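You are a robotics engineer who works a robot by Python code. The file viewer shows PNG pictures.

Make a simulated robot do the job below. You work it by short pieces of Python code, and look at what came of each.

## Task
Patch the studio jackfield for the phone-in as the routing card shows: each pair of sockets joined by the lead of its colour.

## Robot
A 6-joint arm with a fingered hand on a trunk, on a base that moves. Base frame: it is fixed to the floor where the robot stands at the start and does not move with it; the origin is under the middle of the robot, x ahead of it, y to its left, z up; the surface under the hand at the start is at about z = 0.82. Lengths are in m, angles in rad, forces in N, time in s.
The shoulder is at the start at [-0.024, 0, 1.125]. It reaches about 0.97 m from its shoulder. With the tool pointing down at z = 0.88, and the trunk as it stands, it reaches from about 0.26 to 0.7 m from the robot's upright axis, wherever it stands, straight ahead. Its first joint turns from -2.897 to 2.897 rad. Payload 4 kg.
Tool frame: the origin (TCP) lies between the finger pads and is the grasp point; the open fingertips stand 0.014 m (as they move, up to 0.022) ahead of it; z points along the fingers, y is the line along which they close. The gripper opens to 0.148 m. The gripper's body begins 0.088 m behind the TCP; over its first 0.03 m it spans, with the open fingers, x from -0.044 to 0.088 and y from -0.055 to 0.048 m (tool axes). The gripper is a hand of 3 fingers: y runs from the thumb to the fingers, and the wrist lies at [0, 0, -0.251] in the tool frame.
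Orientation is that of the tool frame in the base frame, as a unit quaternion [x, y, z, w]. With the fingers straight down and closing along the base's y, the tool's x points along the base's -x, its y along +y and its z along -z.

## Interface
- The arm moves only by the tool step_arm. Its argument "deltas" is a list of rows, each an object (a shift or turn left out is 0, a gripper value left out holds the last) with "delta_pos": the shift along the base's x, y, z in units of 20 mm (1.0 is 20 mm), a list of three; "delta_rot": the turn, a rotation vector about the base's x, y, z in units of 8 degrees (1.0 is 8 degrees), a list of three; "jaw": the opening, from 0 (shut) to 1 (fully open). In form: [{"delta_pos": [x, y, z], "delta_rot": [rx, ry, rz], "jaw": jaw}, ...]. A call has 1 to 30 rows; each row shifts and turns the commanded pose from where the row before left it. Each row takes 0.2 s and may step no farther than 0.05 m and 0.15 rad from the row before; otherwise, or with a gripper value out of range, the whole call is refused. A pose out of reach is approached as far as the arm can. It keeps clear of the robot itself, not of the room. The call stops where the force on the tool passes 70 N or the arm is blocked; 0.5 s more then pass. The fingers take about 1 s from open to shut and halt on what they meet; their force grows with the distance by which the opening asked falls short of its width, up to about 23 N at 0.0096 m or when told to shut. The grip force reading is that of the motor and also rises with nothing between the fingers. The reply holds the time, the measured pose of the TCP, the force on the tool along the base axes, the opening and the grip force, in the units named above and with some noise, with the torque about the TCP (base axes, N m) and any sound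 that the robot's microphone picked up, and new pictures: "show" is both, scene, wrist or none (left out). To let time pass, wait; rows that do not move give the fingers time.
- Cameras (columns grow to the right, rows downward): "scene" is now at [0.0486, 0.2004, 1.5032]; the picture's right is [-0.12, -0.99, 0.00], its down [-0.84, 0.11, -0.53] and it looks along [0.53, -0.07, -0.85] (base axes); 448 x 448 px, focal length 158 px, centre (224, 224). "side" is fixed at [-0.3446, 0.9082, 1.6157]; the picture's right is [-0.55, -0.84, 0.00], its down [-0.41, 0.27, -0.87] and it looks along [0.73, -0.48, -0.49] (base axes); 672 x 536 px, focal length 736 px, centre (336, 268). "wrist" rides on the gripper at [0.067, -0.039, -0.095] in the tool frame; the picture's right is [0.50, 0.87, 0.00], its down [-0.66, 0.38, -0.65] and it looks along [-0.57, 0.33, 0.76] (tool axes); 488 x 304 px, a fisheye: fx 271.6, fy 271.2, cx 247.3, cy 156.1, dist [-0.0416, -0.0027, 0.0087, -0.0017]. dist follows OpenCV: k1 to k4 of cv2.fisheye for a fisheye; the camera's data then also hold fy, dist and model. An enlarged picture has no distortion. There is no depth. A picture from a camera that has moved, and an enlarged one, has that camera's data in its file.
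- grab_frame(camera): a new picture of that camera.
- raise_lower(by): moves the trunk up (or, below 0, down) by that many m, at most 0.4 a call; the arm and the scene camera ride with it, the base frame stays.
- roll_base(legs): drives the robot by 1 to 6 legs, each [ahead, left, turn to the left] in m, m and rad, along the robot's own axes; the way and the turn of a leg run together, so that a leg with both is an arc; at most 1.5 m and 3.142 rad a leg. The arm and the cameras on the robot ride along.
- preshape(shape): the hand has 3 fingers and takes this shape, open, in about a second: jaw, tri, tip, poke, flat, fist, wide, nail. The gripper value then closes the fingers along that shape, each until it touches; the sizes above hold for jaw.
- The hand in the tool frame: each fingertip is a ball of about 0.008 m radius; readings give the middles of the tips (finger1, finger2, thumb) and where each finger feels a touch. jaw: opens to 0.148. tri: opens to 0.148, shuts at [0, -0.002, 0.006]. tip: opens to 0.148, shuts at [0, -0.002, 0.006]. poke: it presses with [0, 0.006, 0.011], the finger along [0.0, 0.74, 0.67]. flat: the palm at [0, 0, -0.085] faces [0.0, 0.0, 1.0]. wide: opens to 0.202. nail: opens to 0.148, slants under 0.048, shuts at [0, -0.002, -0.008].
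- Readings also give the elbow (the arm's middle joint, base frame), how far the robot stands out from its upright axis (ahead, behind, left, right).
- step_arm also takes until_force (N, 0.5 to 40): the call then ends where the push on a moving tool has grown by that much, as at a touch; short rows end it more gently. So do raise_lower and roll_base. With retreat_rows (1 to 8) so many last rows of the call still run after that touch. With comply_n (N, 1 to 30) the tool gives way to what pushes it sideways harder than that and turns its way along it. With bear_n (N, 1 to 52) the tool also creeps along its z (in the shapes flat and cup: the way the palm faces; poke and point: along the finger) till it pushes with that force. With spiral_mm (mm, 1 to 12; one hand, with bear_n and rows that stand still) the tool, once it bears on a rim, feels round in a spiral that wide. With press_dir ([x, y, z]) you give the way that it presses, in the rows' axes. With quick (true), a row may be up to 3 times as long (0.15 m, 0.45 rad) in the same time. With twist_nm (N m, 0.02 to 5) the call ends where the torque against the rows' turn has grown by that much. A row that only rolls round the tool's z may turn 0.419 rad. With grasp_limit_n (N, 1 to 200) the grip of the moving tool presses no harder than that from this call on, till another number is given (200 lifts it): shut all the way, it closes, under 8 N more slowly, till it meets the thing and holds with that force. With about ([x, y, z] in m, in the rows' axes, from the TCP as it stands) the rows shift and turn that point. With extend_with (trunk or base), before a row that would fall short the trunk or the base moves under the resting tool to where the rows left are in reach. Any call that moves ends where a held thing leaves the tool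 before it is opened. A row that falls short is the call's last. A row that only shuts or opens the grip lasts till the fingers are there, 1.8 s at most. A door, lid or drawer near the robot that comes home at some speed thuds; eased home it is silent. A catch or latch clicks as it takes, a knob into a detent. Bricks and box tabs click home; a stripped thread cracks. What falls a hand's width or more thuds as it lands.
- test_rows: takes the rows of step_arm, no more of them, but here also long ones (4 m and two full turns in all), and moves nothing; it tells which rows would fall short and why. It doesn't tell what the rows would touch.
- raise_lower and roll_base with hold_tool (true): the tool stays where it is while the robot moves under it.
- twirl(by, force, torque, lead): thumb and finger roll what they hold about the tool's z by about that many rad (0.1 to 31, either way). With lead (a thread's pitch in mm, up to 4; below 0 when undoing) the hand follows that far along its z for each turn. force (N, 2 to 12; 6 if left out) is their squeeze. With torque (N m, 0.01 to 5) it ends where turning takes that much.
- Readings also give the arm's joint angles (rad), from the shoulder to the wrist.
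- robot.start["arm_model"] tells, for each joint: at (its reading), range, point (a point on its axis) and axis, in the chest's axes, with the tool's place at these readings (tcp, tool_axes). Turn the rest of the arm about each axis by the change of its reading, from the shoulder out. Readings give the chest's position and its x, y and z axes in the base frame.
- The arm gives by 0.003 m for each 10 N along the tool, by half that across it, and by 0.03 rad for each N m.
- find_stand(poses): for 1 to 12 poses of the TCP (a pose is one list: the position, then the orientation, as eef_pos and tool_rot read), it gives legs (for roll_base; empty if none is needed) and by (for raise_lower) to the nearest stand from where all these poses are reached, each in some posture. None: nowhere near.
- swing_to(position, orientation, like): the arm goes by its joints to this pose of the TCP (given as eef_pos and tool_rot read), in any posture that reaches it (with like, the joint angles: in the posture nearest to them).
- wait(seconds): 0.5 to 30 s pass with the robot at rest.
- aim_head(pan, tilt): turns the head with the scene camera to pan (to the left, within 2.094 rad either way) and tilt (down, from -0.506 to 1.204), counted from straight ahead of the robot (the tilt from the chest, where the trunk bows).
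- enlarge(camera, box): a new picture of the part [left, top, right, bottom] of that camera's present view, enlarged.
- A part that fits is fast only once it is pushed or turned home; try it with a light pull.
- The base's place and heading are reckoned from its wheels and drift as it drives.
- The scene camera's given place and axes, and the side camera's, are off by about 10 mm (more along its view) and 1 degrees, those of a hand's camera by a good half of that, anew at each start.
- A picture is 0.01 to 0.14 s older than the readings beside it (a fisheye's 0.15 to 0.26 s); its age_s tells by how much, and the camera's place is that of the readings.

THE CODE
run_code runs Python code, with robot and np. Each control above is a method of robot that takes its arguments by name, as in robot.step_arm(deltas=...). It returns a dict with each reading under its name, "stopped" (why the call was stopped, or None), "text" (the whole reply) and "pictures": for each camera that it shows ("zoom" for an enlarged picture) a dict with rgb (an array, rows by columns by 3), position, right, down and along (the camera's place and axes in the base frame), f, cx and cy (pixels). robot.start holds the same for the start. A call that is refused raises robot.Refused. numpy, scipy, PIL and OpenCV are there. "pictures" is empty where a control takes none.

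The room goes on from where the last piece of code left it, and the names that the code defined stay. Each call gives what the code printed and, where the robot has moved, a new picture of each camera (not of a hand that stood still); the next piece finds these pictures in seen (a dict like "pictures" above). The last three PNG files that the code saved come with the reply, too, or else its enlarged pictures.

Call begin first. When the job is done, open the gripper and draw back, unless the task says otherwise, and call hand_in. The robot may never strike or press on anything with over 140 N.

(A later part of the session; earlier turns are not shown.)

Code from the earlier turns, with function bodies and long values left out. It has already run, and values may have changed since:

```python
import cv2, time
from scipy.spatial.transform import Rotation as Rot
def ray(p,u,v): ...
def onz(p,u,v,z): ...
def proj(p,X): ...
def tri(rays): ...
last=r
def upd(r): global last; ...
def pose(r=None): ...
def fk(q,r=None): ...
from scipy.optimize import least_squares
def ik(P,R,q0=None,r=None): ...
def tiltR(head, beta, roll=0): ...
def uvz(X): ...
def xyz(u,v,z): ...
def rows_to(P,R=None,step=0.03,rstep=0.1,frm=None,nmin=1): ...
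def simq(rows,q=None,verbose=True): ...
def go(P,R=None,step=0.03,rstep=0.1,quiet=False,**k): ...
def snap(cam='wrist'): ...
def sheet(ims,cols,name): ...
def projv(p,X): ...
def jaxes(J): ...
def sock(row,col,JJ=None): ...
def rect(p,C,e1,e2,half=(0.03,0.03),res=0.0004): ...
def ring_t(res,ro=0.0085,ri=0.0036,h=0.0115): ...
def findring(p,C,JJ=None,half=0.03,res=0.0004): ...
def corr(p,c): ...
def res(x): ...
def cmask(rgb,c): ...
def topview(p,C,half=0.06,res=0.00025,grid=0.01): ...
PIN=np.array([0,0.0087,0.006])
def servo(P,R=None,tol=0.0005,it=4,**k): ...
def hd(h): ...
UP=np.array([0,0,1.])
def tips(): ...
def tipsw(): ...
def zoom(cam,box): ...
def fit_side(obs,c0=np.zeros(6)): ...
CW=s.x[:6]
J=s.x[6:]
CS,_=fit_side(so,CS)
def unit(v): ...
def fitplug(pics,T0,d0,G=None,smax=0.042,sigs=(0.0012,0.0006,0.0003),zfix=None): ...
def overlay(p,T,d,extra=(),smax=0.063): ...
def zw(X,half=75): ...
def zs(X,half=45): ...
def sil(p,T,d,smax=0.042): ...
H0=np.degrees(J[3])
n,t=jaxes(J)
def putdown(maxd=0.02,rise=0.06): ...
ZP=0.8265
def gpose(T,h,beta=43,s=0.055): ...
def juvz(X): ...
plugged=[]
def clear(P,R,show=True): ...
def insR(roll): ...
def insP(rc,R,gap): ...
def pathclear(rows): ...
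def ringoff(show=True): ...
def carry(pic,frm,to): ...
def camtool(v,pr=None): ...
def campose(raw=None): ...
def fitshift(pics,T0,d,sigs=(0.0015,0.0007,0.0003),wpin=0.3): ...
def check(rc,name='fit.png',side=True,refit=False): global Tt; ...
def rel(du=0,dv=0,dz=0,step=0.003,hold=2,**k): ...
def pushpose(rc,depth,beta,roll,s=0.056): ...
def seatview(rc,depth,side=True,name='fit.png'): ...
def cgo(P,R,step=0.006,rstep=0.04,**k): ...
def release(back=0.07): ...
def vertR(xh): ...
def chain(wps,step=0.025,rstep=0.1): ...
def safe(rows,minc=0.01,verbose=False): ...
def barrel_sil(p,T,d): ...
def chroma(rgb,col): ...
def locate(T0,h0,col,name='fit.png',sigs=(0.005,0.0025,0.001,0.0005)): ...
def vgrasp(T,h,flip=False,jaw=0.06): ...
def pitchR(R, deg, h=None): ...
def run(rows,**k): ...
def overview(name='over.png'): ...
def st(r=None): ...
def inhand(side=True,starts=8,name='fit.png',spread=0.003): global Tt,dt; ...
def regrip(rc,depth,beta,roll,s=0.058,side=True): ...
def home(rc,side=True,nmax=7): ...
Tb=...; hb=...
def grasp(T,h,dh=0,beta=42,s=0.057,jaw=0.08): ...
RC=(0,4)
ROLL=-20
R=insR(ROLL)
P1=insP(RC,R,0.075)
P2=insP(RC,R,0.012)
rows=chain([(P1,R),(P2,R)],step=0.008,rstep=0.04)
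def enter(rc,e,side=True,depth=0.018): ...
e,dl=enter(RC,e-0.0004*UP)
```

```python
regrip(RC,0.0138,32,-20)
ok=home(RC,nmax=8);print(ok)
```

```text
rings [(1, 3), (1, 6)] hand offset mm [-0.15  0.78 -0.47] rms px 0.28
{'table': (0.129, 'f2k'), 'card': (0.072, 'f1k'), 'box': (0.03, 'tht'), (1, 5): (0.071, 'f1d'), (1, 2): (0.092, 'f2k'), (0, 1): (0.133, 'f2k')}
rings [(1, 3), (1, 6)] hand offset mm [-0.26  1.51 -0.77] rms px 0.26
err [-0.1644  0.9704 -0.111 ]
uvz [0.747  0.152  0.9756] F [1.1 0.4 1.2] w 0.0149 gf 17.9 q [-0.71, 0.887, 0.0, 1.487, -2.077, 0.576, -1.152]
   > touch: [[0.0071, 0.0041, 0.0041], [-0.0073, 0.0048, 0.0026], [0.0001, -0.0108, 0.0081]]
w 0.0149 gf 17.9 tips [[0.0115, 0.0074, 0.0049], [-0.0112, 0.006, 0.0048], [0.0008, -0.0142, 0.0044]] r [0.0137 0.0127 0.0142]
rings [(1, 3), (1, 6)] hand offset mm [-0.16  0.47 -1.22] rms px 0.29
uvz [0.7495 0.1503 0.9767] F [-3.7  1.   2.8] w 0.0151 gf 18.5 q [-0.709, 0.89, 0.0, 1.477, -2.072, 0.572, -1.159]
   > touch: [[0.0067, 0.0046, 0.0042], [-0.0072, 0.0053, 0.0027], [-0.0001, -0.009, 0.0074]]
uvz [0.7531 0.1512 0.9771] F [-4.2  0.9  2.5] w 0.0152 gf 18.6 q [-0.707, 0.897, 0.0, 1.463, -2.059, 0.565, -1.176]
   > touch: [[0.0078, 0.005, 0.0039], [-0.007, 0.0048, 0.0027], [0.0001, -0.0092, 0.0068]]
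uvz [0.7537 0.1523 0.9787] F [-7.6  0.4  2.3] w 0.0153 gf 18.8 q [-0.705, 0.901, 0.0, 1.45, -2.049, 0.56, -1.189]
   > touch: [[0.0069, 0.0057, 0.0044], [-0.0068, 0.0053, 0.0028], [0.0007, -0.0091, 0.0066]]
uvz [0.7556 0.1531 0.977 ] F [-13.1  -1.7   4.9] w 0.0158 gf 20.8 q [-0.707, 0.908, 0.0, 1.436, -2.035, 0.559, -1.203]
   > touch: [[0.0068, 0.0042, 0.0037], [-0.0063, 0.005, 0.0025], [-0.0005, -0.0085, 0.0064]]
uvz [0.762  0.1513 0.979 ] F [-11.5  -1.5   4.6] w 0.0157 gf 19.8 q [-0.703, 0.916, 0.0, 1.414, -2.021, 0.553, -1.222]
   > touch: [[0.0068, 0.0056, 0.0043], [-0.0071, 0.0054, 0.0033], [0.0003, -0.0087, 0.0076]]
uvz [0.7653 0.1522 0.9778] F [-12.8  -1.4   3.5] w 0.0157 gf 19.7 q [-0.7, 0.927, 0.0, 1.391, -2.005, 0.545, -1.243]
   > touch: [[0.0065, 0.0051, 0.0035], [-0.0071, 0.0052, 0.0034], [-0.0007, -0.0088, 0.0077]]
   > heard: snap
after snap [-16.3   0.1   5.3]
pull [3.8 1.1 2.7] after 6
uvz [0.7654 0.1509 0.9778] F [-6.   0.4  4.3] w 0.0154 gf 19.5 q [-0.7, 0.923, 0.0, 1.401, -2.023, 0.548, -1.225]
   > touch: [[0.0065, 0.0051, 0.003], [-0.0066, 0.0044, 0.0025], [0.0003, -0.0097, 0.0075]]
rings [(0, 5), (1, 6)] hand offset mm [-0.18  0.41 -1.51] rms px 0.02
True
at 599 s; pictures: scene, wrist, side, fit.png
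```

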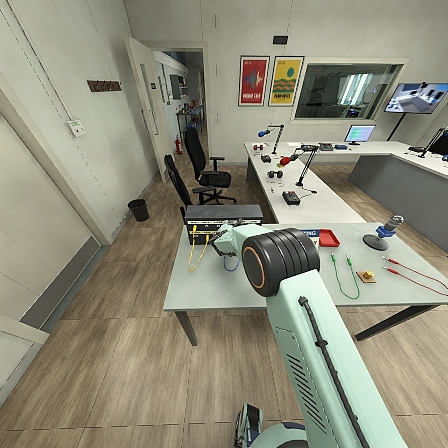

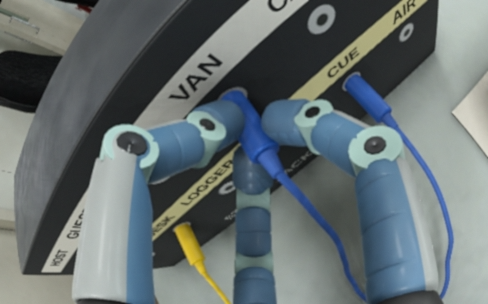

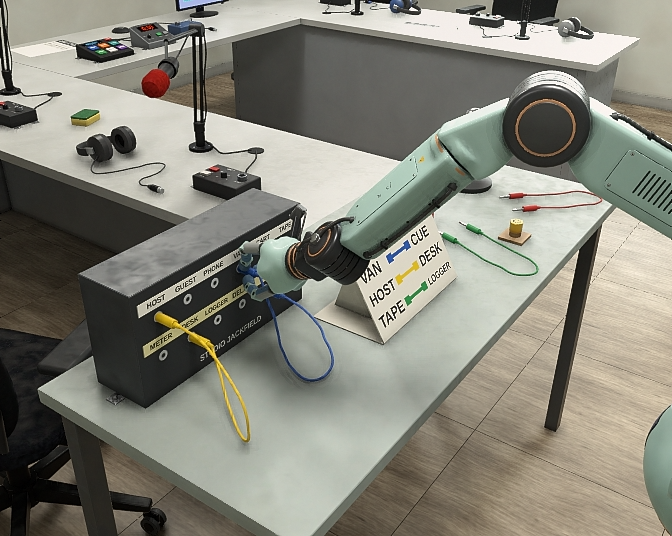

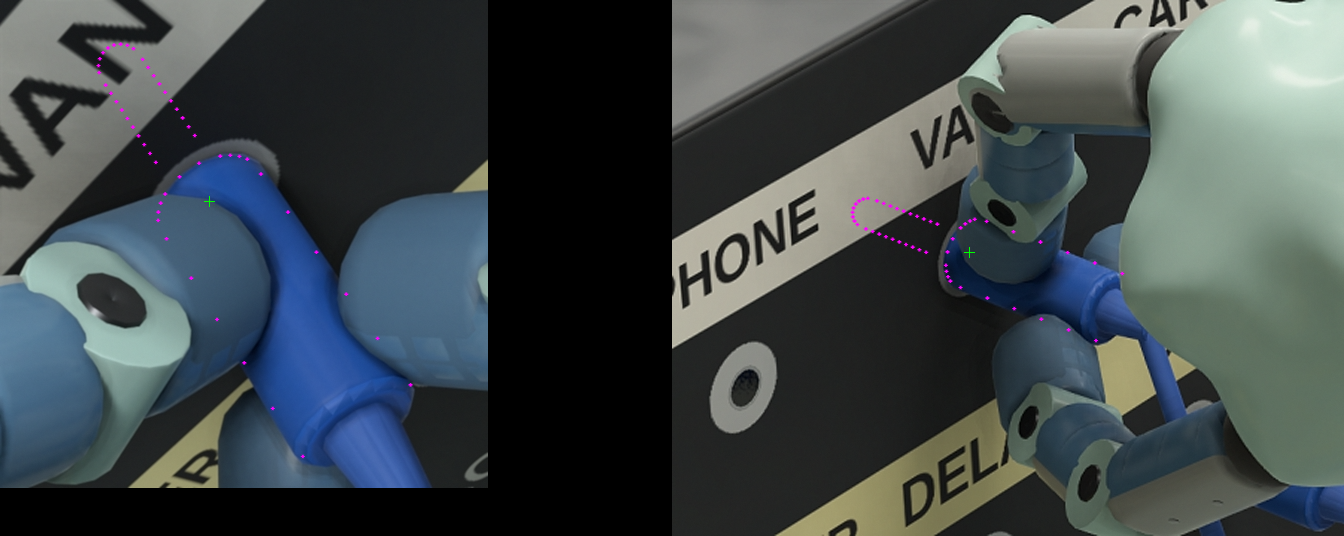

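```python
release();plugged.append((0,4));seatview((0,4),0.030)
go(xyz(0.56,0.10,1.10),tiltR(H0-15,50,0))
upd(robot.step_arm(deltas=[{'jaw':1.0},{},{},{}]))
wv=corr(snap(),CW);sv=corr(zoom('side',[130,230,400,460]),CS)
sheet([cv2.resize(wv['rgb'],None,fx=1.6,fy=1.6),sv['rgb']],2,'two.png')
```

```text
uvz [0.7626 0.1507 0.9773] F [-0.3  0.1 -0.2] w 0.0396 gf 0.0 q [-0.7, 0.916, 0.0, 1.415, -2.035, 0.548, -1.213]
uvz [0.7194 0.1698 1.0285] F [-0.2  1.2  0.5] w 0.04 gf 0.1 q [-0.763, 0.752, 0.0, 1.59, -1.974, 0.593, -1.234]
rings [(0, 2), (0, 5), (1, 3), (1, 6)] hand offset mm [0.55 0.36 0.11] rms px 0.25
uvz [0.5591 0.1001 1.0995] F [ 1.3 -0.2  0.1] w 0.0402 gf 0.0 q [-0.717, 0.264, 0.0, 1.981, -1.129, 0.471, -1.606]
   err mm [-0.8436 -0.272  -0.5   ] rot err deg 0.43
at 610 s; pictures: scene, wrist, side, fit.png, two.png
```

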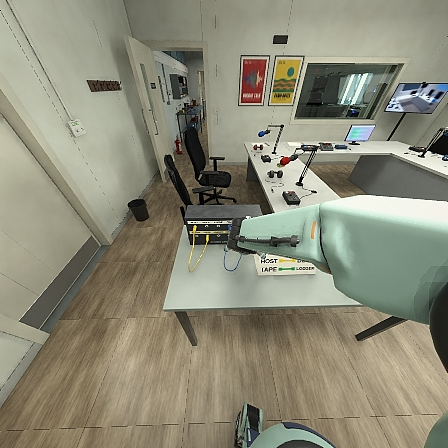

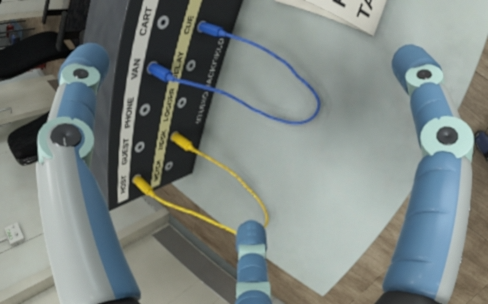

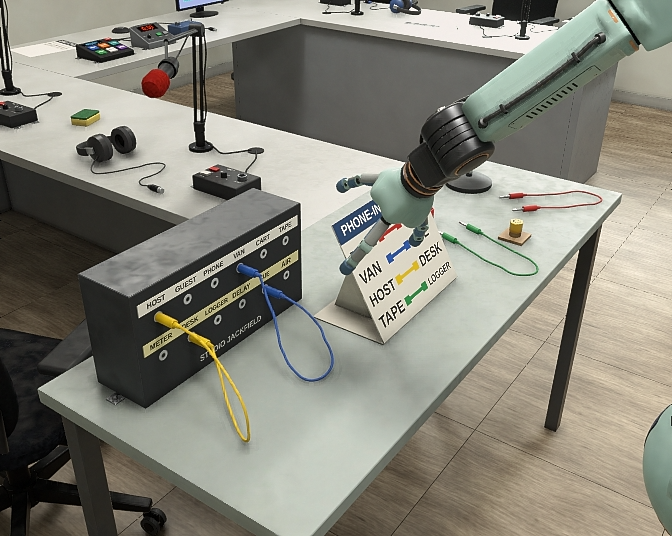

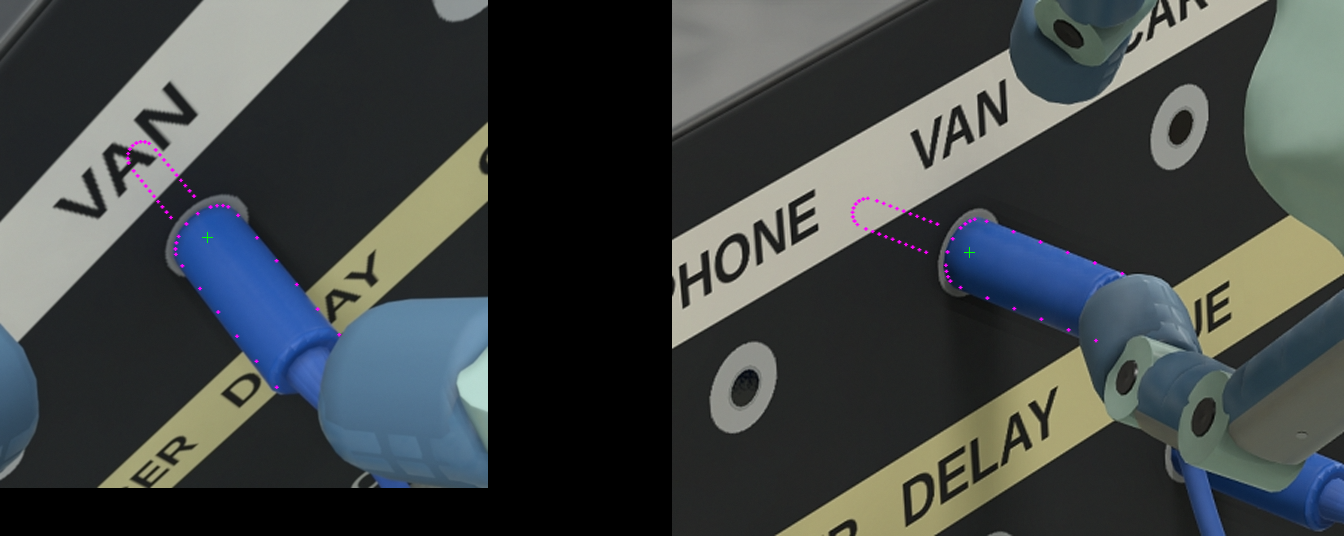

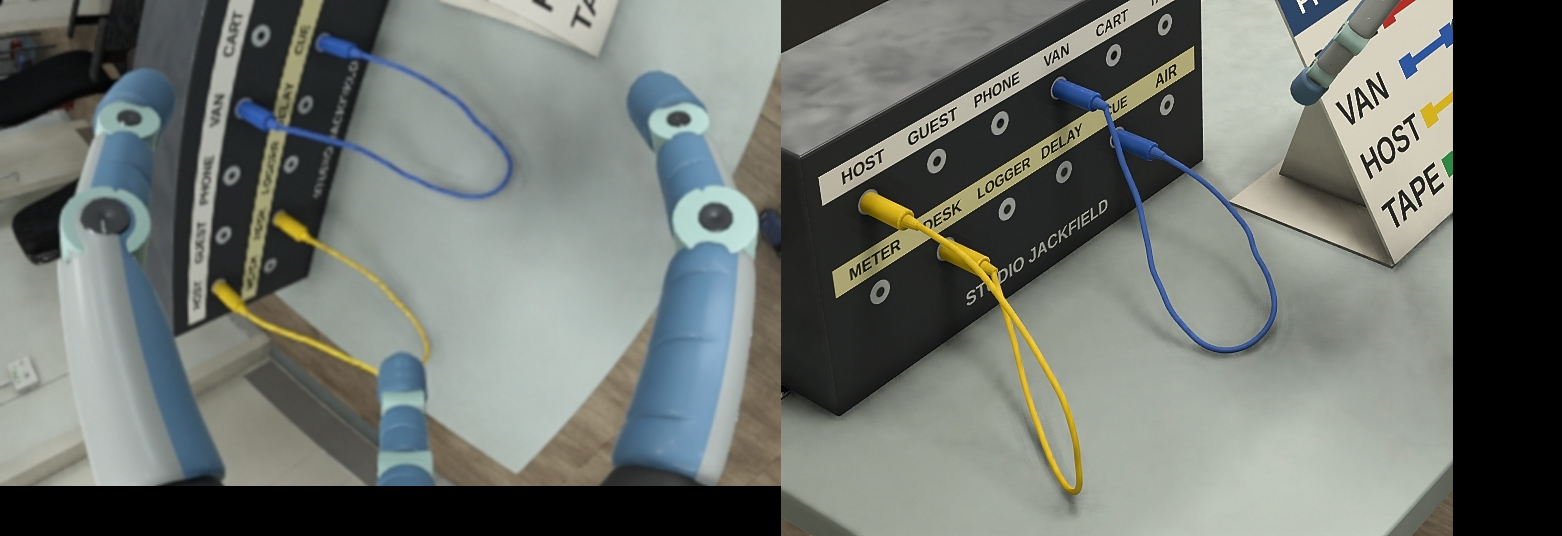

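```python
def densify(P,k=30):
    P=np.array(P,float);return np.concatenate([np.linspace(P[i],P[i+1],k) for i in range(len(P)-1)])
def curve3d(pa,A,pb,B):
    B=densify(B);out=[]
    for a_ in A:
        ra=ray(pa,*a_);best=min((tri([ra,ray(pb,*b_)]) for b_ in B),key=lambda x:x[1][0]);out.append(np.r_[uvz(best[0]),best[1][0]])
    return np.array(out)
print(curve3d(wv,np.array([(275,122),(330,142),(400,168),(440,190),(475,198)])/1.6,sv,np.array([(1102,104),(1120,150),(1140,210),(1153,270),(1175,320),(1200,345),(1230,351)])-[781,0]))
print(curve3d(wv,np.array([(365,52),(420,80),(470,120),(510,170)])/1.6,sv,np.array([(1155,152),(1200,178),(1245,225),(1262,262),(1276,300),(1265,335),(1230,351)])-[781,0]))
def stand(u0,v0,hdg,dz=0):
    rr=dict(last);H=Rot.from_euler('z',hdg,degrees=True)
    rr['chest position']=xyz(u0,v0,dz)+H.apply(last['chest position']);rr['chest axes']=H.apply(np.array(last['chest axes']));return rr
for (u0,v0) in [(0.13,-0.17),(0.15,-0.22)]:
    rr=stand(u0,v0,H0+8);print(u0,v0)
    for nm,P,R in [('r2 vert',(0.579,-0.678,0.835),vertR(H0+225)),('r2 high',(0.50,-0.55,1.33),vertR(H0+200)),('g1 vert',(0.669,-0.422,0.835),vertR(H0+171)),('lay',(0.58,0.26,1.35),pitchR(vertR(H0+180),30)),('put',(0.58,0.26,0.835),vertR(H0+180)),
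        ('B4',(0.76,0.147,0.9),tiltR(H0,40,-60)),('B3',(0.76,0.211,0.9),tiltR(H0,40,-45)),('T3',(0.76,0.211,0.98),tiltR(H0,40,0)),('T6',(0.76,0.018,0.97),tiltR(H0,40,-95)),('pick',(0.56,0.26,0.835),tiltR(H0+40,42))]:
        print('  ',nm,*ik(xyz(*P),R,[-0.5,0.8,0,1.2,-1.2 if nm[0] in 'BTp' and nm!='put' else 0,0.8,-1],rr))
```

```text
[[0.7512 0.1481 0.9723 0.    ]
 [0.7227 0.1576 0.9339 0.0003]
 [0.6873 0.1736 0.87   0.    ]
 [0.6557 0.1857 0.8386 0.0001]
 [0.625  0.1805 0.8245 0.    ]]
[[0.7441 0.0826 0.895  0.0002]
 [0.6894 0.0897 0.885  0.0001]
 [0.6422 0.1063 0.8682 0.0001]
 [0.6064 0.141  0.8197 0.0002]]
0.13 -0.17
   r2 vert [ 0.9166  1.2001  0.      0.8875 -0.0436  0.985  -3.002 ] 0.03104639939324308
   r2 high [ 0.982   0.4264  0.      0.887   0.0778  1.7766 -2.7444] 1.146893421711679e-12
   g1 vert [ 0.5616  0.9665  0.      1.3534  0.0719  0.7453 -1.8867] 1.8469874780446992e-11
   lay [-0.8219  0.4406  0.      0.887  -0.49    1.4385 -0.6341] 8.345693132982468e-10
   put [-0.6085  1.0342  0.      1.2045 -0.071   0.8289 -0.7766] 1.9943367182611726e-10
   B4 [-0.6423  1.2827  0.      1.0134 -1.4886  1.266  -1.9702] 4.170754966070757e-10
   B3 [-0.6852  1.2984  0.      0.8645 -1.3488  1.1632 -1.9279] 4.1322434082909653e-13
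   T3 [-0.5663  0.8338  0.      1.4435 -1.5233  0.5555 -1.1659] 2.0086049246890648e-10
   T6 [-0.5084  1.176   0.      1.3738 -1.8191  1.5467 -2.145 ] 1.3134816040617151e-08
   pick [-0.6779  0.907   0.      1.9683 -2.8623  0.6518 -0.1865] 0.00906028572312067
0.15 -0.22
   r2 vert [ 0.8885  1.0503  0.      1.2142 -0.0399  0.8108 -3.002 ] 0.02534839328331741
   r2 high [ 0.9423  0.2498  0.      1.1528  0.0746  1.6847 -2.712 ] 7.833741351425378e-10
   g1 vert [ 0.496   0.8872  0.      1.5324  0.0727  0.6426 -1.8266] 4.55233223741273e-14
   lay [-0.9035  0.5837  0.      0.6508 -0.5151  1.5576 -0.6102] 4.717898432009547e-13
   put [-0.685   1.0975  0.      1.0725 -0.0739  0.902  -0.7024] 1.772309956155202e-13
   B4 [-0.7156  1.3639  0.      0.8333 -1.4172  1.3345 -2.0651] 5.177770446210313e-11
   B3 [-0.7543  1.4228  0.      0.5975 -1.2683  1.2582 -2.0582] 1.200601714670062e-09
   T3 [-0.6501  0.8824  0.      1.3477 -1.4103  0.6251 -1.2381] 4.114622785782732e-09
   T6 [-0.5949  1.211   0.      1.289  -1.7482  1.5851 -2.2041] 1.2815075305947847e-13
   pick [-0.7554  0.9356  0.      1.8928 -2.8143  0.6151 -0.1862] 6.839671763230629e-10
at 610 s; pictures: none, as the robot has not moved
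```

```python
upd(robot.step_arm(deltas=[{'jaw':0.3},{}]))
rows=chain([(xyz(0.50,0.06,1.20),tiltR(H0-40,70)),(np.array([0.42,0.10,1.25]),vertR(180))],step=0.02,rstep=0.08)
if safe(rows):
    run(rows+[{}]);st()
    tgt=xyz(0.16,-0.25,0)
    r=upd(robot.roll_base(legs=[[float(tgt[0]-0.0009),float(tgt[1]+0.0042),0],[0,0,float(np.radians(H0+8))]]));print(r['text'])
    upd(robot.aim_head(pan=-0.3,tilt=0.9))
```

```text
path clearance {'table': (0.279, 'f2t'), 'card': (0.164, 'tht'), 'box': (0.237, 'tht'), (1, 5): (0.26, 'f2t'), (1, 2): (0.307, 'f2d'), (0, 1): (0.301, 'f2d'), (0, 4): (0.212, 'f2t')}
ik err 0.0 min|q5| 0.53 end q [-0.25  0.07  0.    1.59 -0.02  1.4  -1.32]
uvz [ 0.4271 -0.0611  1.2491] F [-0.9 -0.3 -0.4] w 0.0454 gf 0.0 q [-0.243, 0.072, 0.0, 1.581, -0.017, 1.401, -1.326]
clock: 621.3
eef_pos: [0.5593, 0.1242, 1.249]
tool_rot: [-0.255, 0.967, 0.001, -0.002]
force: [-0.5, 0.2, 0.4]
wrist_torque: [-0.02, -0.03, -0.01]
width: 0.0454
grip_force: 0.1
shape: tri
fingertips: [[0.0257, 0.015, 0.0061], [-0.0257, 0.0147, 0.0061], [0.0004, -0.0301, 0.005]]
joint angles: [-0.246, 0.073, 0.0, 1.581, -0.021, 1.401, -1.325]
elbow: [0.3095, -0.1153, 1.5212]
trunk travel left (down, up): [-0.304, 0.013]
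robot x, y, heading: [0.2426, -0.1687, 0.513]
stands out: [0.484, 0.26, 0.361, 0.26]
chest position: [0.206, -0.1896, 1.16]
chest axes: [[0.8674, 0.4892, -0.0914], [-0.4913, 0.871, 0.0001], [0.0796, 0.0448, 0.9958]]
head pan, tilt: [0.349, 0.723]
at 623 s; pictures: scene, wrist, side
```

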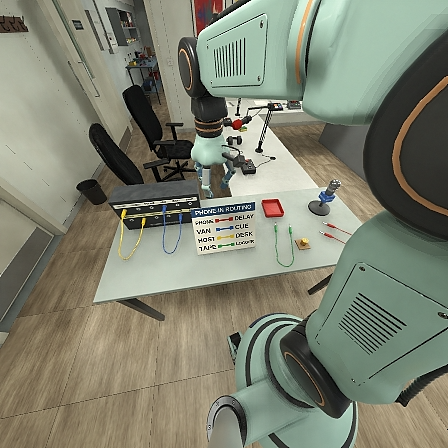

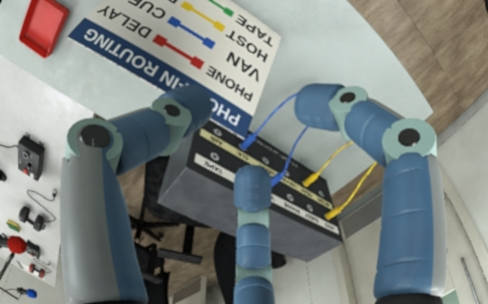

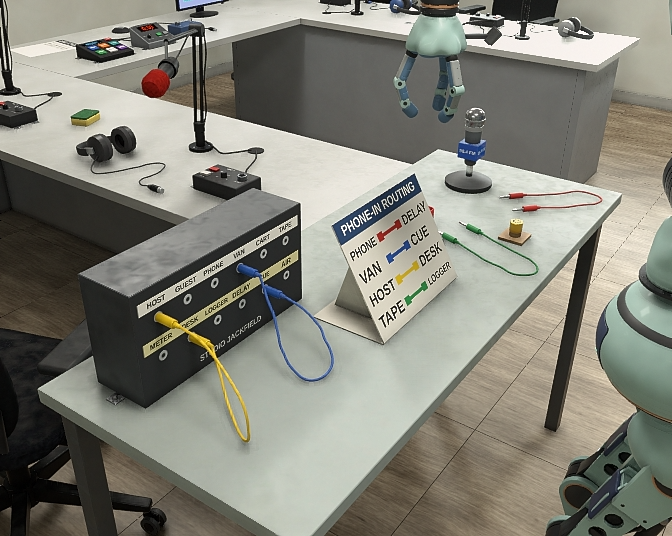

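```python
J0=J.copy();CS0=CS.copy()
def relocalize(vs):
    global J,n,t,H0,ORG,DR,DT
    for half in (0.03,0.02):
        ob=[]
        for w in vs:
            for row in (0,1):
                for col in range(1,7):
                    if (row,col) in plugged: continue
                    f=findring(w,sock(row,col),half=half)
                    if f and f[1]>0.88 and 10<f[0][0]<478 and 10<f[0][1]<294: ob.append((w,(row,col),f[0]))
        Jc=J.copy()
        def f(x):
            JJ=Jc.copy();JJ[:4]+=x
            return np.r_[np.concatenate([projv(w,sock(*rc,JJ))-uv for w,rc,uv in ob])/0.6,x/[0.02,0.02,0.002,0.02]]
        s=least_squares(f,np.zeros(4),loss='soft_l1');J=Jc.copy();J[:4]+=s.x
        print(len(ob),'rings; shift',s.x,'sd',np.sqrt(np.diag(np.linalg.inv(s.jac.T@s.jac))),'rms px',0.6*np.sqrt(np.mean(s.fun[:-4]**2)))
    n,t=jaxes(J);H0=np.degrees(J[3])
    ORG=np.r_[(J[:3]-0.7944*n-0.3393*t)[:2],0]
    DR=Rot.from_euler('z',J[3]-J0[3]);DT=J[:3]-DR.apply(J0[:3])
ORG=np.zeros(3);DR=Rot.identity();DT=np.zeros(3)
_corr=corr
def corr(p,c):
    q=_corr(p,c)
    if c is CS:
        q['position']=DR.apply(q['position'])+DT
        for k in ('right','down','along'): q[k]=DR.apply(q[k])
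    return q
def xyz(u,v,z): return ORG+u*n+v*t+np.array([0,0,z])
def tipsw():
    p,R=pose();return np.array([juvz(p+R.apply(f)) for f in last['fingertips']])
def st(r=None):
    r=r or last;p,R=pose(r)
    print('uvz',juvz(p),'F',uvz(np.array(r.get('mean force',r['force']))).round(1),'w',r['width'],'gf',r['grip_force'],'q',r['joint angles'])
    known=('clock','eef_pos','tool_rot','force','mean force','wrist_torque','width','grip_force','shape','fingertips','joint angles','elbow','trunk travel','robot x','stands out','chest','head pan','joints allow')
    for l in r['text'].split('\n'):
        if l.strip() and not l.startswith(known): print('   >',l[:130])
rows=chain([(xyz(0.56,0.14,1.2),tiltR(H0-20,55)),(xyz(0.62,0.16,1.03),tiltR(H0-15,30,-20))],step=0.02,rstep=0.08)
if safe(rows):
    run(rows+[{'jaw':1.0},{},{},{}]);vs=[corr(snap(),CW)]
    for (u,v,z,h,b,ro) in [(0.63,0.20,1.02,-25,22,-10),(0.64,0.15,1.04,-10,28,-45),(0.62,0.22,1.04,0,30,-10)]:
        rows=rows_to(xyz(u,v,z),tiltR(H0+h,b,ro),0.015,0.07)
        if safe(rows,0.03): run(rows);vs.append(corr(snap(),CW))
    relocalize(vs);sheet([v['rgb'] for v in vs],2,'views.png')
```

```text
path clearance {'table': (0.181, 'f2k'), 'card': (0.132, 'f1t'), 'box': (0.156, 'tht'), (1, 5): (0.167, 'f2t'), (1, 2): (0.173, 'f2d'), (0, 1): (0.179, 'f2k'), (0, 4): (0.103, 'f2t')}
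ik err 0.0 min|q5| 1.18 end q [-0.94  0.8   0.    1.53 -1.3   1.25 -1.21]
path clearance {'table': (0.172, 'f2k'), 'card': (0.139, 'f1d'), 'box': (0.148, 'tht'), (1, 5): (0.167, 'f1t'), (1, 2): (0.14, 'f2d'), (0, 1): (0.134, 'f2k'), (0, 4): (0.101, 'f2t')}
ik err 0.0 min|q5| 1.28 end q [-0.97  0.99  0.    1.26 -1.31  1.4  -1.04]
path clearance {'table': (0.171, 'f2k'), 'card': (0.118, 'f1t'), 'box': (0.136, 'tht'), (1, 5): (0.156, 'f2t'), (1, 2): (0.142, 'f2d'), (0, 1): (0.138, 'f2k'), (0, 4): (0.089, 'f2t')}
ik err 0.0 min|q5| 1.4 end q [-0.93  0.89  0.    1.44 -1.37  1.4  -1.62]
path clearance {'table': (0.175, 'f2k'), 'card': (0.125, 'f1d'), 'box': (0.137, 'tht'), (1, 5): (0.16, 'f2t'), (1, 2): (0.164, 'f2d'), (0, 1): (0.151, 'f2d'), (0, 4): (0.09, 'f2t')}
ik err 0.0 min|q5| 1.01 end q [-0.96  0.73  0.    1.63 -1.51  1.01 -1.06]
17 rings; shift [ 0.0026 -0.0042  0.0008  0.0043] sd [0.0007 0.0004 0.0005 0.0031] rms px 0.613665016389251
17 rings; shift [-0.     -0.      0.      0.0001] sd [0.0007 0.0004 0.0004 0.0031] rms px 0.6147776817196685
at 638 s; pictures: scene, wrist, side, views.png
```

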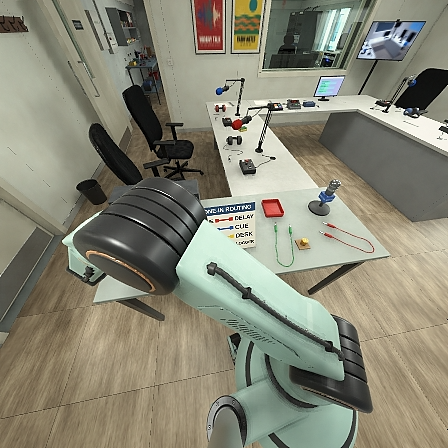

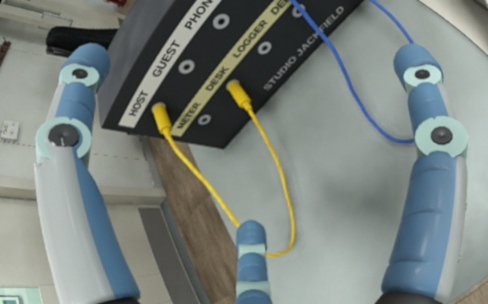

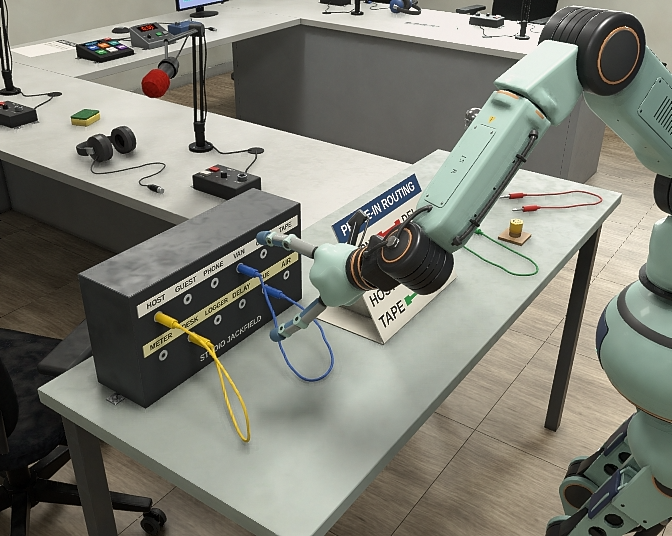

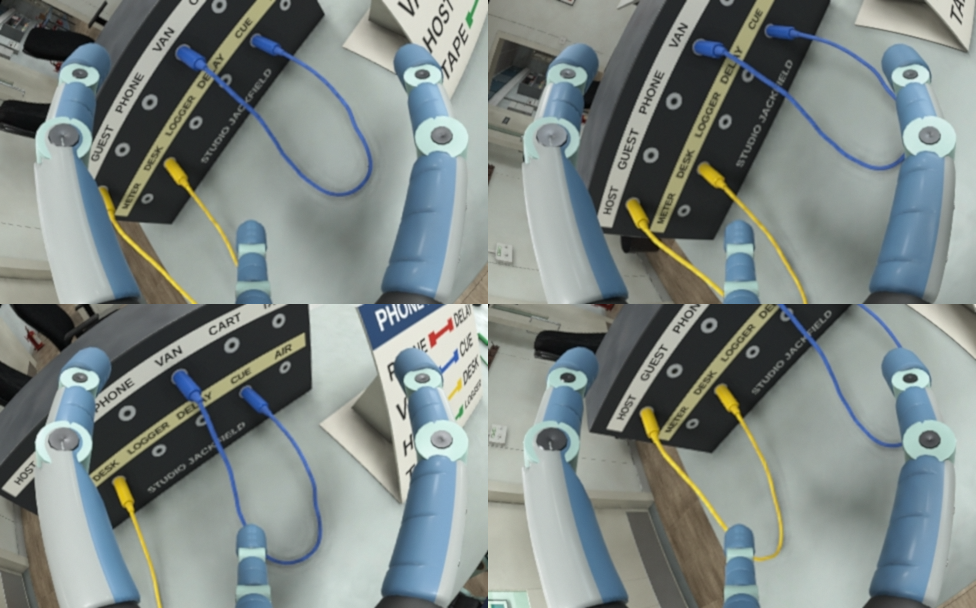

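```python
upd(robot.step_arm(deltas=[{'jaw':0.3},{}]))
rows=chain([(xyz(0.55,0.12,1.20),tiltR(H0-20,60)),(xyz(0.55,-0.05,1.22),vertR(H0+180)),(xyz(0.55,-0.35,1.20),vertR(H0+110)),(xyz(0.58,-0.62,1.12),vertR(H0+45)),(xyz(0.61,-0.70,0.96),vertR(H0+45))],step=0.025,rstep=0.1)
if safe(rows,verbose=True):
    run(rows+[{}]);st()
    w=corr(snap(),CW);sheet([topview(w,xyz(0.61,-0.73,ZP),0.15,0.0005,0.025)],1,'top.png')
```

```text
path clearance {'table': (0.128, 'tht'), 'card': (0.18, 'f1d'), 'box': (0.166, 'tht'), (1, 5): (0.211, 'f1t'), (1, 2): (0.183, 'f2t'), (0, 1): (0.167, 'f2d'), (0, 4): (0.137, 'f1t')}
[[-0.9576  0.6657  0.      1.6482 -1.4127  0.9919 -1.1175  0.    ]
 [-0.8396  0.254   0.      1.5922 -0.5946  1.1905 -1.5204  0.    ]
 [-0.5221  0.1328  0.      1.6215 -0.2109  1.2932 -1.2028  0.    ]
 [-0.0592 -0.014   0.      1.7899 -0.0057  1.2743 -0.9073  0.    ]
 [ 0.4763  0.0474  0.      1.7819  0.0445  1.2311 -0.611   0.    ]
 [ 0.8269  0.412   0.      1.4636  0.0722  1.2048 -0.1214  0.    ]
 [ 0.9186  0.8474  0.      1.1554  0.0823  1.0845 -0.0367  0.    ]
 [ 0.9232  0.9028  0.      1.1075  0.0829  1.0774 -0.0421  0.    ]]
ik err 0.0 min|q5| 0.99 end q [ 0.92  0.9   0.    1.11  0.08  1.08 -0.04]
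uvz [ 0.6097 -0.701   0.9615] F [0.  0.  0.5] w 0.043 gf 0.1 q [0.925, 0.906, 0.0, 1.1, 0.087, 1.087, -0.047]
at 653 s; pictures: scene, wrist, side, top.png
```

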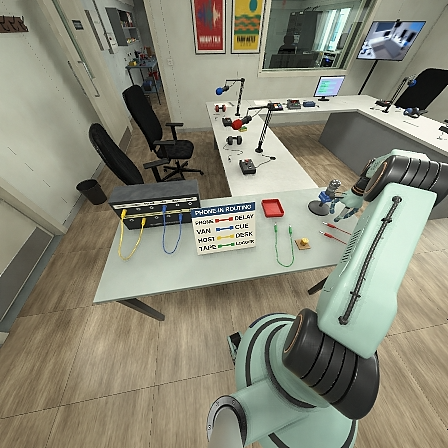

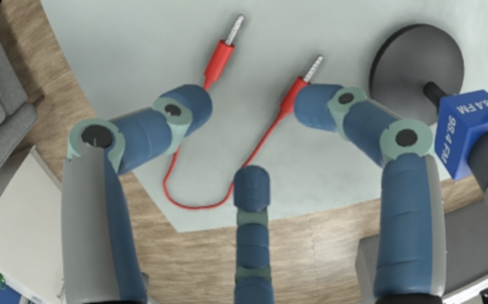

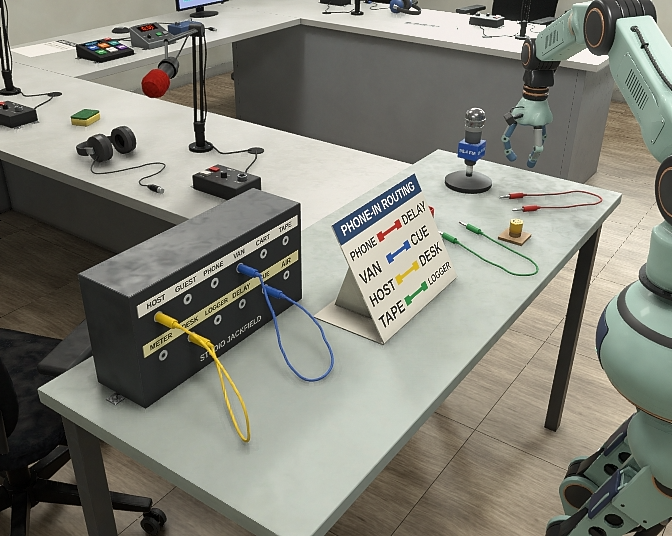

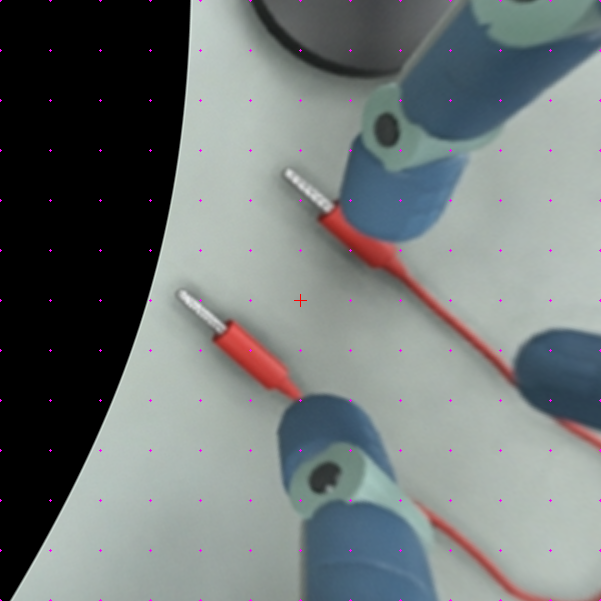

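```python
Tr,hr=xyz(0.675,-0.7225,ZP),H0+48.5
Cr=Tr-0.048*hd(hr)
print(ik(Cr+0.005*UP,vertR(hr)))
rows=chain([(Cr+0.055*UP,vertR(hr))],step=0.012)
if safe(rows):
    run(rows+[{}]);st();Tr,hr=locate(Tr,hr,'red')
```

```text
(array([ 0.9346,  1.41  ,  0.    ,  0.44  ,  0.078 ,  1.2382, -0.1008]), np.float64(1.859122714728734e-08))
path clearance {'table': (0.05, 'tht'), 'card': (0.319, 'cam'), 'box': (0.59, 'cam'), (1, 5): (0.702, 'cam'), (1, 2): (0.889, 'cam'), (0, 1): (0.944, 'cam'), (0, 4): (0.753, 'cam')}
ik err 0.0 min|q5| 1.1 end q [ 0.94  1.31  0.    0.51  0.08  1.27 -0.1 ]
uvz [ 0.6445 -0.7583  0.8815] F [ 0.1 -0.2  0.4] w 0.043 gf 0.0 q [0.939, 1.312, 0.0, 0.499, 0.079, 1.278, -0.096]
plug tip uvz [ 0.6783 -0.7267  0.8265] rel heading 49.1 cost -0.65
at 655 s; pictures: scene, wrist, side, fit.png
```

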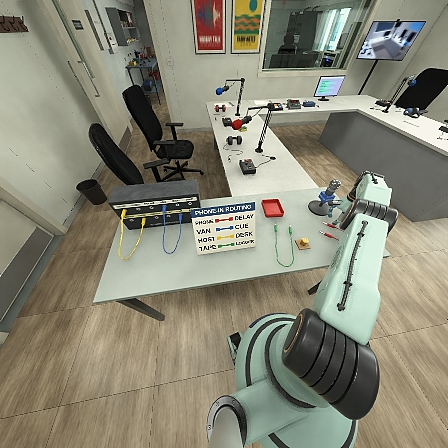

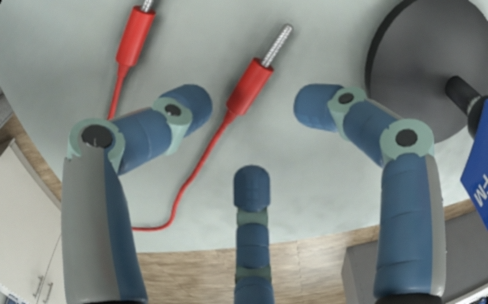

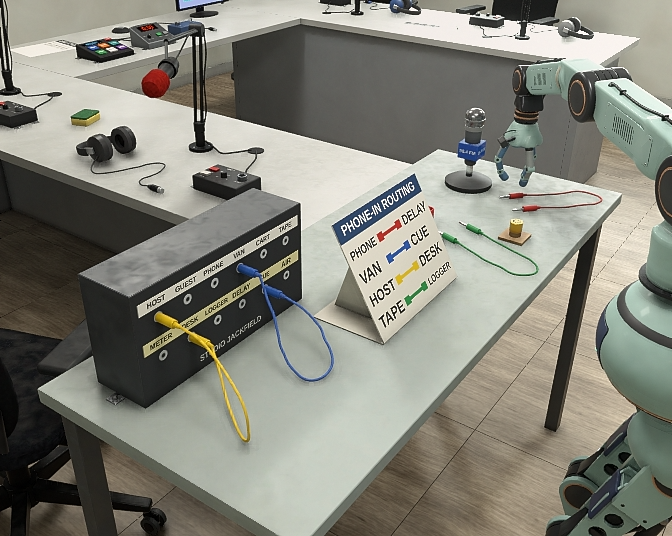

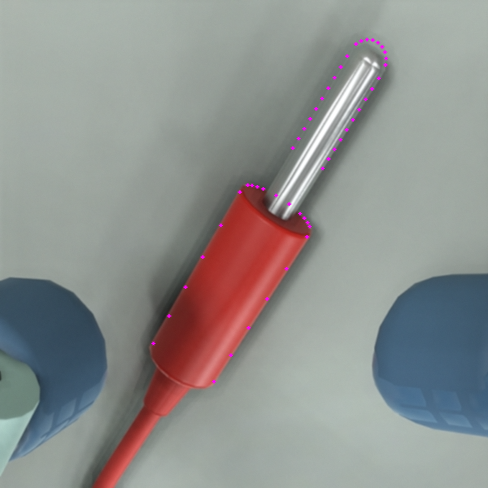

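```python
if vgrasp(Tr+0.001*t-0.0005*n,hr,flip=True):
    rel(dz=0.02,step=0.004);st();tips()
robot.enlarge(camera='wrist',box=[150,40,350,220]);
```

```text
lateral err mm [1.5518 0.0777 0.    ]
STOPPED stopped in row 7: the force on the tool changed by as much as was asked; the commanded pos
uvz [ 0.6476 -0.7603  0.836 ] F [-0.2 -0.5  0.2] w 0.0398 gf 0.0 q [0.932, 1.468, 0.0, 0.307, 0.077, 1.312, -0.105]
   > stopped in row 7: the force on the tool changed by as much as was asked; the commanded pose now lies on the row's line, as far alo
[[ 0.674  -0.7521  0.8303]
 [ 0.6422 -0.7872  0.8292]
 [ 0.6261 -0.742   0.8296]]
uvz [ 0.6477 -0.7602  0.8358] F [-0.1 -0.2  0.6] w 0.017 gf 21.0 q [0.932, 1.468, 0.0, 0.305, 0.077, 1.312, -0.105]
   > touch: [[0.0019, 0.0048, 0.0044], -, [-0.0004, -0.0122, 0.006]]
w 0.017 gf 21.0 tips [[0.0037, 0.0072, 0.0026], [-0.0074, 0.0058, 0.0016], [0.0001, -0.0171, 0.0052]] r [0.0081 0.0094 0.0171]
uvz [ 0.6474 -0.7603  0.8547] F [-0.6  0.5 -0.8] w 0.0168 gf 19.2 q [0.934, 1.396, 0.0, 0.401, 0.077, 1.292, -0.108]
   > touch: [[0.0019, 0.0046, 0.004], -, [0.0009, -0.012, 0.0063]]
w 0.0168 gf 19.2 tips [[0.0038, 0.0068, 0.0028], [-0.0074, 0.0058, 0.0016], [0.0001, -0.0171, 0.0052]] r [0.0078 0.0094 0.0171]
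at 664 s; pictures: scene, wrist, side, 784_zoom.png
```

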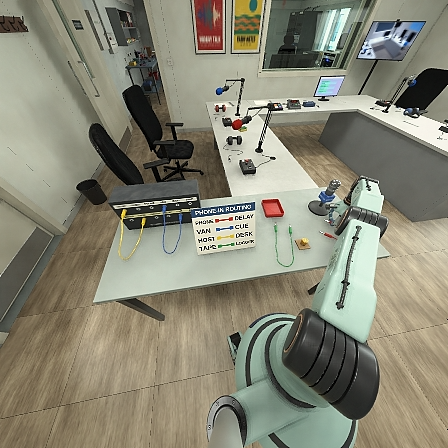

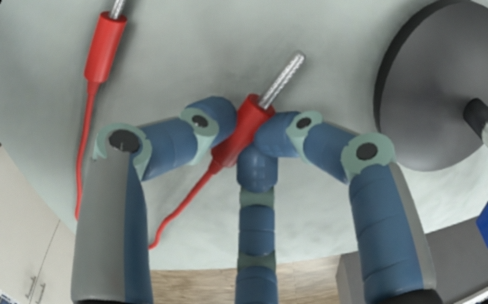

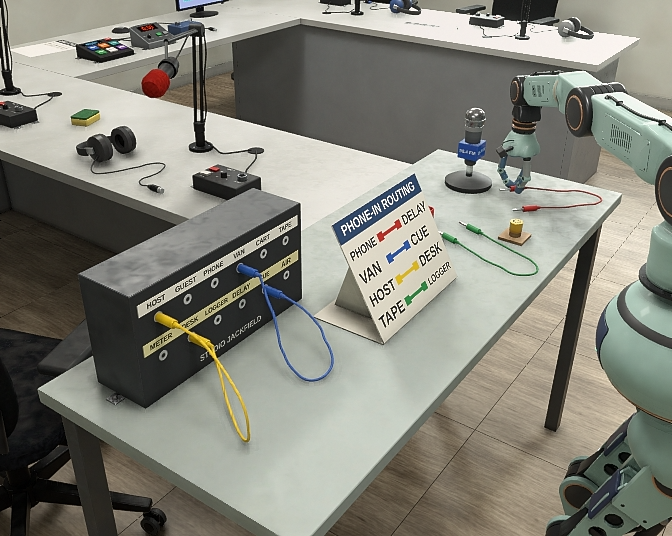

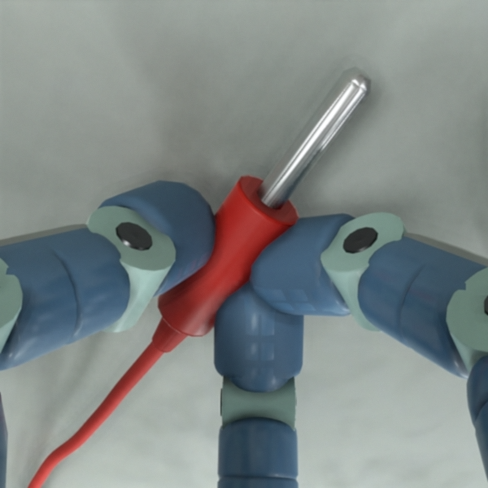

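```python
def leanR(R,deg,az):  # lean the fingers outward, towards azimuth az (deg, base frame)
    return Rot.from_rotvec(-np.radians(deg)*hd(az+90))*R
p,R=pose()
rows=chain([(xyz(0.62,-0.735,1.0),leanR(vertR(hr),5,H0-45)),(xyz(0.60,-0.70,1.2),leanR(vertR(hr),18,H0-45)),(xyz(0.595,-0.67,1.30),leanR(vertR(hr),25,H0-45)),(xyz(0.585,-0.66,1.37),leanR(vertR(hr),30,H0-45))],step=0.009,rstep=0.04)
if safe(rows):
    run(rows);upd(robot.wait(seconds=3));st()
robot.enlarge(camera='side',box=[420,20,660,260]);
```

```text
path clearance {'table': (0.031, 'f1t'), 'card': (0.343, 'cam'), 'box': (0.608, 'cam'), (1, 5): (0.729, 'cam'), (1, 2): (0.917, 'cam'), (0, 1): (0.961, 'cam'), (0, 4): (0.775, 'cam')}
ik err 0.0 min|q5| 1.06 end q [ 0.96  0.23  0.    1.16  0.09  1.18 -0.11]
uvz [ 0.5867 -0.6579  1.3692] F [ 0.1  0.  -0.4] w 0.0163 gf 17.5 q [0.955, 0.225, 0.0, 1.169, 0.087, 1.171, -0.099]
   > touch: [[0.002, 0.0038, 0.004], -, [0.0, -0.0121, 0.0059]]
at 680 s; pictures: scene, wrist, side, 789_zoom.png
```

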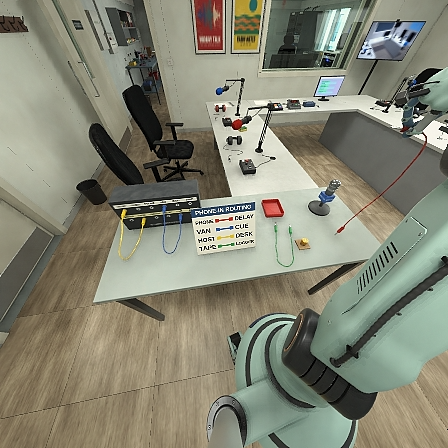

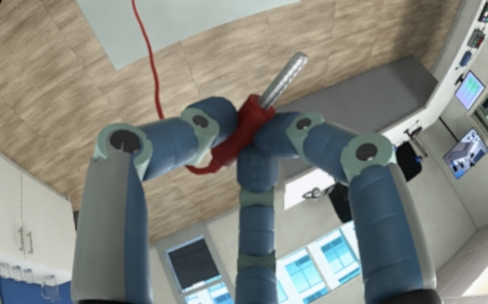

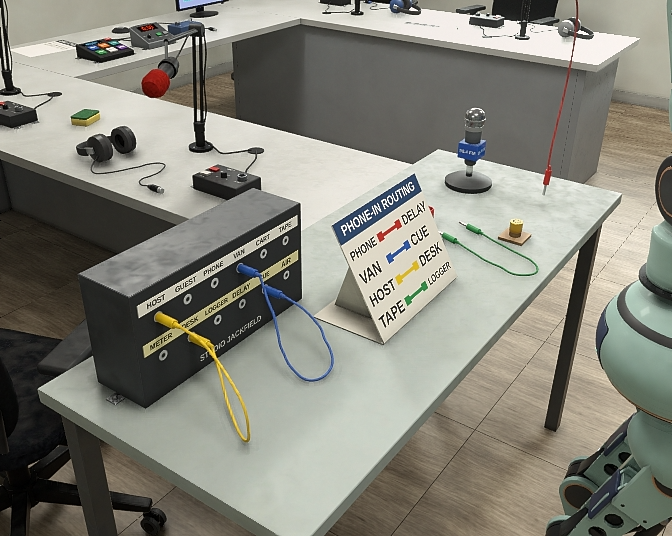

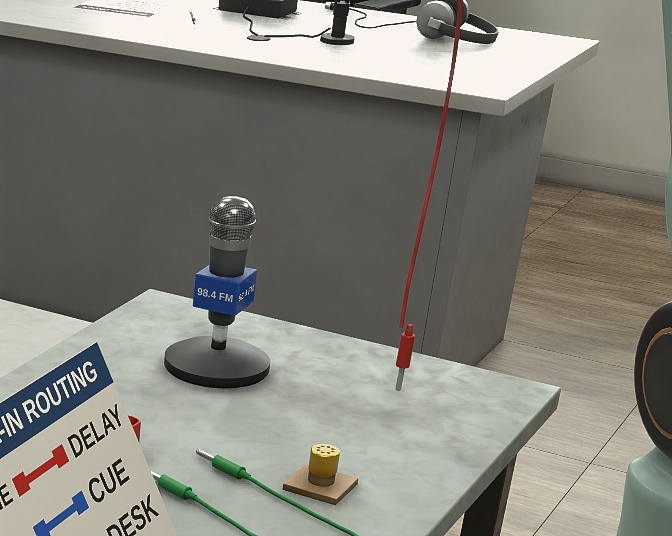

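```python
upd(robot.wait(seconds=2))
a=corr(zoom('side',[515,150,580,202]),CS);b=zoom('scene',[315,205,365,255])
for q in (a,b):
    m=chroma(q['rgb'],'red')>0.7;ys,xs=np.nonzero(m);print(xs[ys.argmax()],ys.max())
sheet([a['rgb'],b['rgb']],2,'two.png')
ma=np.nonzero(chroma(a['rgb'],'red')>0.7);mb=np.nonzero(chroma(b['rgb'],'red')>0.7)
X,e=tri([ray(a,ma[1][ma[0].argmax()],ma[0].max()),ray(b,mb[1][mb[0].argmax()],mb[0].max())]);print(juvz(X),e)
```

```text
402 353
243 263
[ 0.5241 -0.686   0.9142] [0.001981753553307128, 0.001981753553307099]
at 685 s; pictures: scene, wrist, side, two.png
```

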